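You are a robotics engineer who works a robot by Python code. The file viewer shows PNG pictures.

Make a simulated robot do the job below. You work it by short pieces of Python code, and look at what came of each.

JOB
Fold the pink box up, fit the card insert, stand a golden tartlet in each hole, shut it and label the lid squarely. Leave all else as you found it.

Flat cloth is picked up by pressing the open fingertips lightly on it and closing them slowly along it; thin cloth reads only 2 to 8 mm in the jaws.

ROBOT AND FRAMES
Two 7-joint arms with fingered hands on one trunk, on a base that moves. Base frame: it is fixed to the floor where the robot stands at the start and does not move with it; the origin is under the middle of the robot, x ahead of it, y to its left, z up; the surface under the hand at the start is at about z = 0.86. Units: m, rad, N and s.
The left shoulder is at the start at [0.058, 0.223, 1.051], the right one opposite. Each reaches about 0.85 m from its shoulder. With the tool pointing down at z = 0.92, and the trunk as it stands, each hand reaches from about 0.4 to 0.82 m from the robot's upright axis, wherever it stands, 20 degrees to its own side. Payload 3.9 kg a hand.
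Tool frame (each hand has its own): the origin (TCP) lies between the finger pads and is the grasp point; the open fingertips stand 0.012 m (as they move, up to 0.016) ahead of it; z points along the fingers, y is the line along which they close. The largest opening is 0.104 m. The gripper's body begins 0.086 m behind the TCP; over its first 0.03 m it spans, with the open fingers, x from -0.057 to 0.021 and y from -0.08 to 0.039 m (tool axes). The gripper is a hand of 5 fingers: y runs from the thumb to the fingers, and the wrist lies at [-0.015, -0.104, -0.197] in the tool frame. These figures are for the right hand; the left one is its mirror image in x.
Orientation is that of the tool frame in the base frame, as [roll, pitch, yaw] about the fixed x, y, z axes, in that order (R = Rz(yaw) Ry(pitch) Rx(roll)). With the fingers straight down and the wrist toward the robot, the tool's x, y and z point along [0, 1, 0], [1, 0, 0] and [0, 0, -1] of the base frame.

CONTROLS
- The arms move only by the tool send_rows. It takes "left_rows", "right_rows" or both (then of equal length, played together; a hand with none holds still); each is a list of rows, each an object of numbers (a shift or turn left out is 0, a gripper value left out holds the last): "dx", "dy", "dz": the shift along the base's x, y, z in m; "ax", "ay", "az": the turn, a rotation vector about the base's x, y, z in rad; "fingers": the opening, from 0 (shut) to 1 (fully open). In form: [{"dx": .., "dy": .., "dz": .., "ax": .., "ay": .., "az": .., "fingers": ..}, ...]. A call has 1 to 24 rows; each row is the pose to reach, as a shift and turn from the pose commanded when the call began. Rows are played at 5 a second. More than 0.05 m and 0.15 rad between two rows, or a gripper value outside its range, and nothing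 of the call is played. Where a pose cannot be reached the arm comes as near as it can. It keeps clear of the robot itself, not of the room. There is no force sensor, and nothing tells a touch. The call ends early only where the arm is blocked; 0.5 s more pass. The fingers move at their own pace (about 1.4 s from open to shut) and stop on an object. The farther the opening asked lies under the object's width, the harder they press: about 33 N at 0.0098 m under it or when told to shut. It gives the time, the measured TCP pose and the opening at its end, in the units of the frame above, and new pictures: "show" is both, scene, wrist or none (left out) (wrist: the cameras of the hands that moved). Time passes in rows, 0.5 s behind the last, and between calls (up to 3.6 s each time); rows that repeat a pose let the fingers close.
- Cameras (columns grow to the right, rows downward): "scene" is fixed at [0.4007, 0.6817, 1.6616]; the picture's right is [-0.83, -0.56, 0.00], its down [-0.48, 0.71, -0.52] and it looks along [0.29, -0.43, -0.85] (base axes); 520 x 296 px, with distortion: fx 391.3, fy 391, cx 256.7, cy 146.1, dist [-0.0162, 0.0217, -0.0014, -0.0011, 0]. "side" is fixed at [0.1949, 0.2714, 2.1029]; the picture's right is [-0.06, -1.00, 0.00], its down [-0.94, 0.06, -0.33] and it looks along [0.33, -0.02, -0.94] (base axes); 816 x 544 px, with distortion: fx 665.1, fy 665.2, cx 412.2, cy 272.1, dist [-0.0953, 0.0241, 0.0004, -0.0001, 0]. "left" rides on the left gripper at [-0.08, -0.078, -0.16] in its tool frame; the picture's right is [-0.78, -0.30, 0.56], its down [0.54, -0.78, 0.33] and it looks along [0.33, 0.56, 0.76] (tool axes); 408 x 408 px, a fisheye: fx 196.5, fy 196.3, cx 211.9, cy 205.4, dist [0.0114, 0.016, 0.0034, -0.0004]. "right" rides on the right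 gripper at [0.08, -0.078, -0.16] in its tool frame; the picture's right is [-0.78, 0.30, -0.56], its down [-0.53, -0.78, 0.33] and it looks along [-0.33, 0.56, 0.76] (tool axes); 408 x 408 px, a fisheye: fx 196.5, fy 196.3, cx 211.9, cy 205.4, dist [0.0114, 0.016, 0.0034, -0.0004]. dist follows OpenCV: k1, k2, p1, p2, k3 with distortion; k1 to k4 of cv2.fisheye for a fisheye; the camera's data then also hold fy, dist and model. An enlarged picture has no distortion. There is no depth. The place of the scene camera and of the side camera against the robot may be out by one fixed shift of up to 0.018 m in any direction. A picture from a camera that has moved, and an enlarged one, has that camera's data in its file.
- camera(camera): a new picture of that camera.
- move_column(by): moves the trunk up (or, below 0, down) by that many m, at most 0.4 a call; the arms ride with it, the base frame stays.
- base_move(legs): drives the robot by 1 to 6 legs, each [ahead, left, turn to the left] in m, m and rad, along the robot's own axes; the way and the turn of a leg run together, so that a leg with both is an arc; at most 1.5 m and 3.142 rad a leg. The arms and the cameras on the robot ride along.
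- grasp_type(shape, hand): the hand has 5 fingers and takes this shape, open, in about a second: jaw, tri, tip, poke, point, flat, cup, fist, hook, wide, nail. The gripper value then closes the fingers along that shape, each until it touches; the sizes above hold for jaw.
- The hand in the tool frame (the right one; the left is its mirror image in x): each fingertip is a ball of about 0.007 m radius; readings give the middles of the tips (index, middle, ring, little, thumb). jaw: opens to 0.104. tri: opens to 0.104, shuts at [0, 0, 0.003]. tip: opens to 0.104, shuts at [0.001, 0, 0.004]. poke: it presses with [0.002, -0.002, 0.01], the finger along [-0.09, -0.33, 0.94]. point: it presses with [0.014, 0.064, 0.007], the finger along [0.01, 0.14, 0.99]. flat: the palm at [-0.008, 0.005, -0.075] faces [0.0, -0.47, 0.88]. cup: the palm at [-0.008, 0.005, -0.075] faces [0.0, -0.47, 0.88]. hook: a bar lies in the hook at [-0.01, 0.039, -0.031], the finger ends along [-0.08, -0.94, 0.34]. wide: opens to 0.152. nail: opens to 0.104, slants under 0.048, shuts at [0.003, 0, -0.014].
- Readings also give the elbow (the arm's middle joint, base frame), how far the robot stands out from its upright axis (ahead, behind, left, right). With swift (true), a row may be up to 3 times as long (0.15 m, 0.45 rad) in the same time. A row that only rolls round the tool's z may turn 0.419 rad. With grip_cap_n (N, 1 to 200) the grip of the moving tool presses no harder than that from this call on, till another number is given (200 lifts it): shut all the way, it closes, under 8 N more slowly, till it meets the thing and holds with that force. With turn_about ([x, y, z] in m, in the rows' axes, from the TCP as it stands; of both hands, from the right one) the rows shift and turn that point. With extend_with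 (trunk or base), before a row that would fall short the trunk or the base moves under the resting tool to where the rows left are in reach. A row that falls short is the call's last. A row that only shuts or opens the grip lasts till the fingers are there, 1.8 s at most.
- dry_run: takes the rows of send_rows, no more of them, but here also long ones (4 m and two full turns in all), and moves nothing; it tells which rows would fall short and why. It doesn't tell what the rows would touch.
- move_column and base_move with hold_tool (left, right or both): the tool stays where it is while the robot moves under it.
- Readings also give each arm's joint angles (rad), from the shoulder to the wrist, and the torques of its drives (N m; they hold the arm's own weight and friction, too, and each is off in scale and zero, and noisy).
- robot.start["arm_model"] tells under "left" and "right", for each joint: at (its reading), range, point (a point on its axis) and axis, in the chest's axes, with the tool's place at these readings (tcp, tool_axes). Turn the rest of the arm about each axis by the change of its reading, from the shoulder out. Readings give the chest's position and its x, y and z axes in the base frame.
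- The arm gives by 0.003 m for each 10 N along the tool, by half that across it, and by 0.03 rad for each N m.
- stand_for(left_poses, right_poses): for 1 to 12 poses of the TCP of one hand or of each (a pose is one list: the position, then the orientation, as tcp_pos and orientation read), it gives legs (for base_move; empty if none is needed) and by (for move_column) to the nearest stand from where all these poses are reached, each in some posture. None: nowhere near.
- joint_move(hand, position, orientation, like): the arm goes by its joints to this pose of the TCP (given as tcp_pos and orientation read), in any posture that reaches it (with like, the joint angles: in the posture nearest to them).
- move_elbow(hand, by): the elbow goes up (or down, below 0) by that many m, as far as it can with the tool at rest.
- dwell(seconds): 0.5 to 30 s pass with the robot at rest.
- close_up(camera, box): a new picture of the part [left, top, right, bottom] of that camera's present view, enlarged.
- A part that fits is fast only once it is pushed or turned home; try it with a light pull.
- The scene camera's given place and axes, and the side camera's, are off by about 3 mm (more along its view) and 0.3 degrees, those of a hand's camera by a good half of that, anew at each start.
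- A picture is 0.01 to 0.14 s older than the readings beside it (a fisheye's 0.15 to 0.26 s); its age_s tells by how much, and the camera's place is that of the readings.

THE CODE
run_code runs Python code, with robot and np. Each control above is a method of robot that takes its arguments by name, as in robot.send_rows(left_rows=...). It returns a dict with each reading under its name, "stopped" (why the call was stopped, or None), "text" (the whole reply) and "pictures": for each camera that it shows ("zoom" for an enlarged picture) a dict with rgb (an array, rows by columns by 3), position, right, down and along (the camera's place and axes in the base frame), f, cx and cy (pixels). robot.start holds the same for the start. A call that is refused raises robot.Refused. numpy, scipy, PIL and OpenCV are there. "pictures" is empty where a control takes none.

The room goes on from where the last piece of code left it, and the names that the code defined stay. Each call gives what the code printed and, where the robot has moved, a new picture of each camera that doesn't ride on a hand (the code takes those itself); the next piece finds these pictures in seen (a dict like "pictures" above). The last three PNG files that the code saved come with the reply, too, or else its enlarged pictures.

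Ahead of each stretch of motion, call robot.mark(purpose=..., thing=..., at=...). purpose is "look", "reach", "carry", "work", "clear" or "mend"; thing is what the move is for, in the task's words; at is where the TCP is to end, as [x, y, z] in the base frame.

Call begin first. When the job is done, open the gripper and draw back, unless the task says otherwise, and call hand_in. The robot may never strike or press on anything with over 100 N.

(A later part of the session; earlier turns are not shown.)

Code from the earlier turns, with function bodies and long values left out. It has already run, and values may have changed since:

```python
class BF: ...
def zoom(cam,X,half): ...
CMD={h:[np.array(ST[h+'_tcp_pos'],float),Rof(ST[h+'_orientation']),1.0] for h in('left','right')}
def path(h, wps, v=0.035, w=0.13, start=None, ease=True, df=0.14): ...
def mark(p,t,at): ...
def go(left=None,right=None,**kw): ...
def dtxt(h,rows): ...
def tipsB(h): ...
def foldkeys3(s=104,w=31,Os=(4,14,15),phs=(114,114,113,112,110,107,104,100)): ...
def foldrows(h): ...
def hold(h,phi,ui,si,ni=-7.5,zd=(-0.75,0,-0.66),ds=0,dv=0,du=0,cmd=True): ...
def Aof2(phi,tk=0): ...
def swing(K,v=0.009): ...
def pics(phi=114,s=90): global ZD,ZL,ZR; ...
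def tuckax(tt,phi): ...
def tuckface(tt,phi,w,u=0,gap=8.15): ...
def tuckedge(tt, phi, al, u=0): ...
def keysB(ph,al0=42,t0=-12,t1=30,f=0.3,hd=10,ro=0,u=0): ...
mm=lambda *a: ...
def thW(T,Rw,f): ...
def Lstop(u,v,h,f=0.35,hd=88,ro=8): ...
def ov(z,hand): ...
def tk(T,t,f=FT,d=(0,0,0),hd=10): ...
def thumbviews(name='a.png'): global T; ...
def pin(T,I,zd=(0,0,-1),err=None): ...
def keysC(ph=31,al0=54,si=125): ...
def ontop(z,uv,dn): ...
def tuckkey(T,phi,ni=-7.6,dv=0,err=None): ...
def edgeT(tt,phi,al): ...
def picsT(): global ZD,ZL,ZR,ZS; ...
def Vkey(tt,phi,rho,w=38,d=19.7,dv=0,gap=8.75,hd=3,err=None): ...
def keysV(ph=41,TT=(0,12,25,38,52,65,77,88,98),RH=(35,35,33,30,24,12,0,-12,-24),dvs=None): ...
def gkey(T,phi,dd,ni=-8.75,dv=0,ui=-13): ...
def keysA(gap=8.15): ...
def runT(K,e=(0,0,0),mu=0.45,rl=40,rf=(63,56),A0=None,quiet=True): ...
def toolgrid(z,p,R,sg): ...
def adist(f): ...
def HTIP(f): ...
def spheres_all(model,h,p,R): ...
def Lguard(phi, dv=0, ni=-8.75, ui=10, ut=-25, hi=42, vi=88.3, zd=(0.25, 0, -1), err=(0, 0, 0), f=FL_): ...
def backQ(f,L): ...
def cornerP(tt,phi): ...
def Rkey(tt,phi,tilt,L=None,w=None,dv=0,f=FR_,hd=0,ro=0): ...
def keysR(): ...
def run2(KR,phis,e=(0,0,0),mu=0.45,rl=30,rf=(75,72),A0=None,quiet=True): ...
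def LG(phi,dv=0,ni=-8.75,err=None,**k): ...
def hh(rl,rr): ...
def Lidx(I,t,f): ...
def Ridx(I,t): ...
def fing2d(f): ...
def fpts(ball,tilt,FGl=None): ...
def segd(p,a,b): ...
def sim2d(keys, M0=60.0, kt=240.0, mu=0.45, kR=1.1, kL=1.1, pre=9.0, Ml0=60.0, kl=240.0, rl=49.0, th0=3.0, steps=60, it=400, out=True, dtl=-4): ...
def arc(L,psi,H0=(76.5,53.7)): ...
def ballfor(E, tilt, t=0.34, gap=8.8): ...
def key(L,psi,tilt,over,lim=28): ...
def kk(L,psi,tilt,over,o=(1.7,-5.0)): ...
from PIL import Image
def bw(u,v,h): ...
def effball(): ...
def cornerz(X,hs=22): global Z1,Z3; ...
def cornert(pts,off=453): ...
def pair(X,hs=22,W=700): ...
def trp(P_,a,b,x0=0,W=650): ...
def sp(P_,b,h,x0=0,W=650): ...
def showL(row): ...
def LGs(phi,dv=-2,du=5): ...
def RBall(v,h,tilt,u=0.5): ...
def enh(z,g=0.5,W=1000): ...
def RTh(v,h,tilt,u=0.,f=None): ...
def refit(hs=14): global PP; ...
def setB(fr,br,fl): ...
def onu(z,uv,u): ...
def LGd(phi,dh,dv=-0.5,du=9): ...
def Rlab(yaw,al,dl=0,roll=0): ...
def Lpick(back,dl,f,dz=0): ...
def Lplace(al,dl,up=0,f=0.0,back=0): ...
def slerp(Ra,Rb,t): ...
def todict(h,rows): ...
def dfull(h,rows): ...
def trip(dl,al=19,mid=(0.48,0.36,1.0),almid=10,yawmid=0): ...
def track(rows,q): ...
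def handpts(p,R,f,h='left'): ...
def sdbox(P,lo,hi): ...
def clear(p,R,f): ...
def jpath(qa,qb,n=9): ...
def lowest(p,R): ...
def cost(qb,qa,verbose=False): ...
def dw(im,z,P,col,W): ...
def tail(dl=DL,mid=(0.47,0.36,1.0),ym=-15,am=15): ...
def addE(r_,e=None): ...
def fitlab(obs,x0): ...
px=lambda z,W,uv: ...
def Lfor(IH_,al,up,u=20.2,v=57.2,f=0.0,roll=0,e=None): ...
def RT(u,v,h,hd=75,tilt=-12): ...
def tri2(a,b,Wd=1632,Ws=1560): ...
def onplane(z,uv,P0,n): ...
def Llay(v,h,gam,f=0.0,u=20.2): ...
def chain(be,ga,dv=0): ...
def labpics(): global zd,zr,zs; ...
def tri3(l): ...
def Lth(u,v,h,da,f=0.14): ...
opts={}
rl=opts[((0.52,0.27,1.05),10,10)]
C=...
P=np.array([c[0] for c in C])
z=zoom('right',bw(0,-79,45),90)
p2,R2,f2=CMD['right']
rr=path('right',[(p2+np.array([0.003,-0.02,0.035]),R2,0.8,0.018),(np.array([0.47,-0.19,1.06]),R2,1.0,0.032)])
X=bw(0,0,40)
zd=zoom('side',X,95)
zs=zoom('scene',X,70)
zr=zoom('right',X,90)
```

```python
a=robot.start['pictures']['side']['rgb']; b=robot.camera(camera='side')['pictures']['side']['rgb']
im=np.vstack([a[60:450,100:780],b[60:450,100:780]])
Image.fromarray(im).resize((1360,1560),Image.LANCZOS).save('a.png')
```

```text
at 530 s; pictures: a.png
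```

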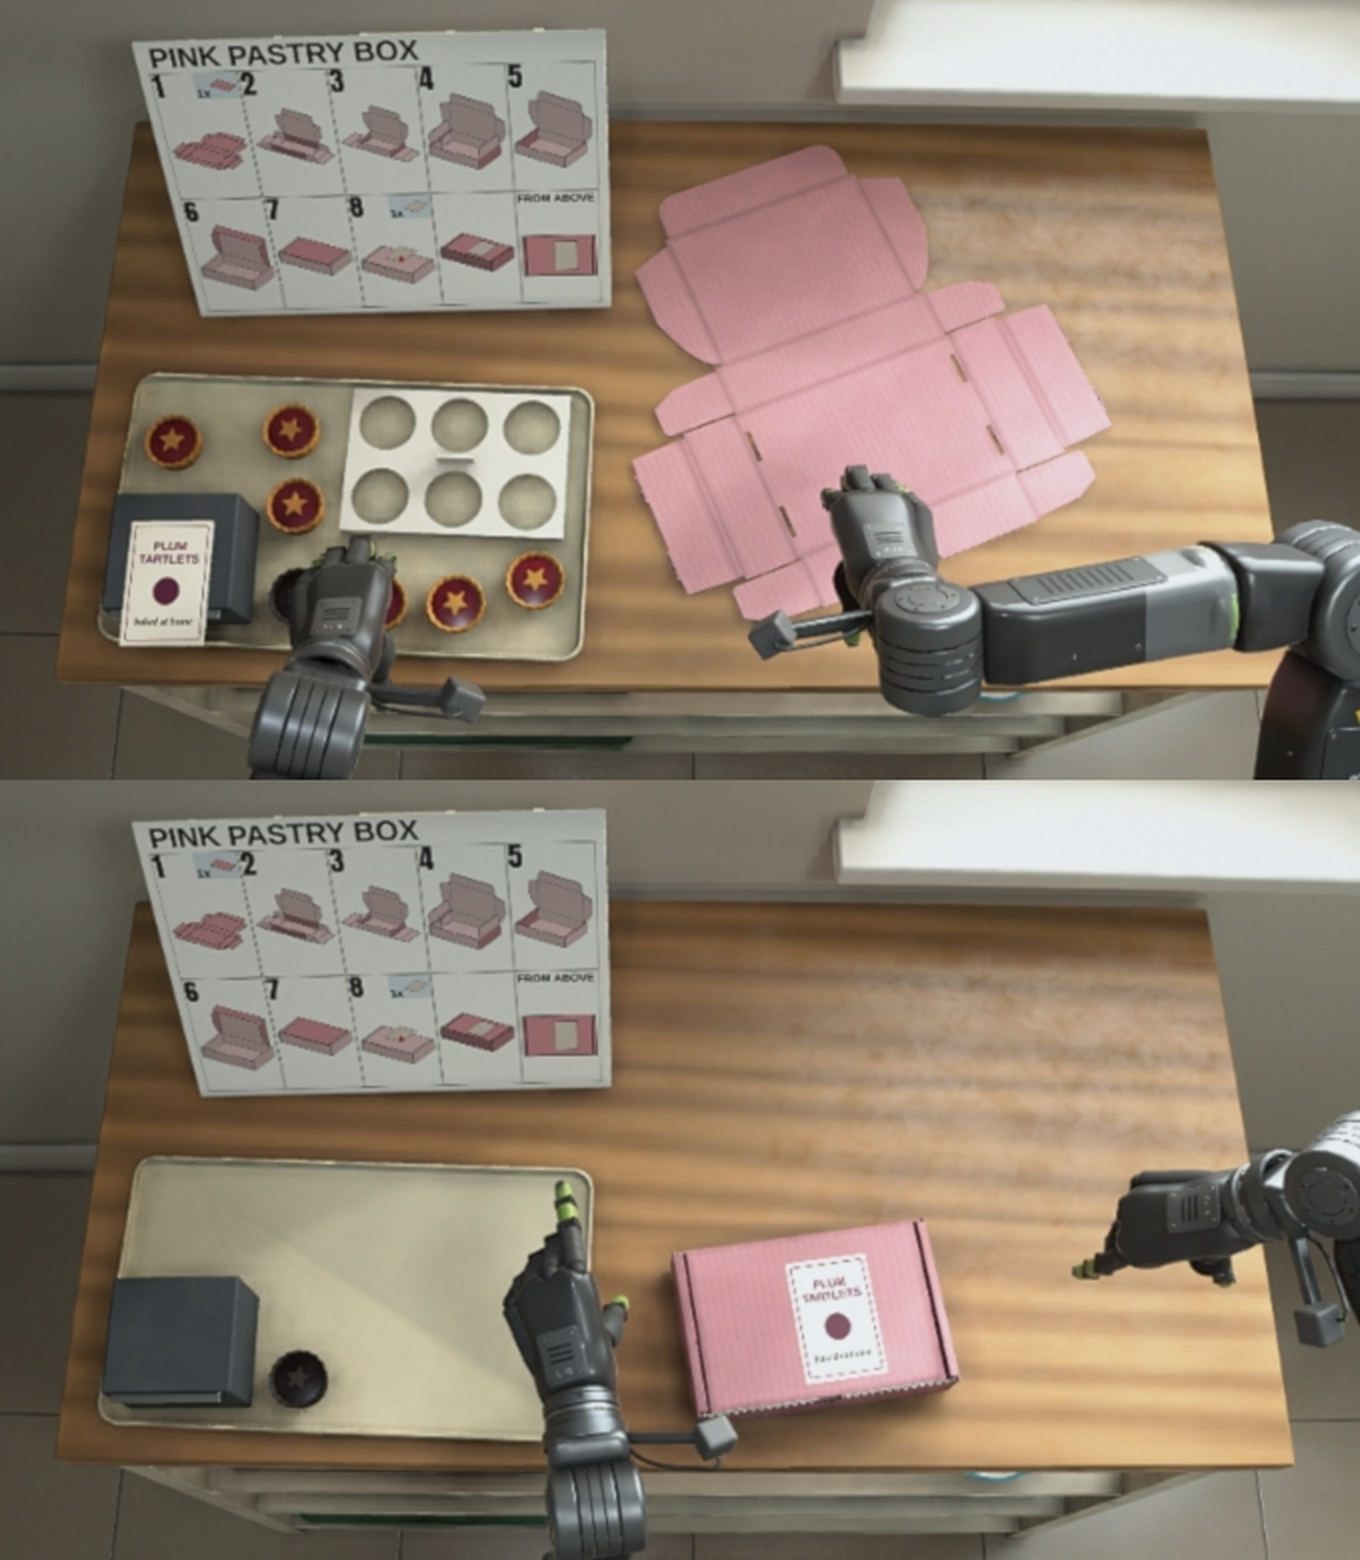

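Request:
hand_in()

```text
Handed in.
```

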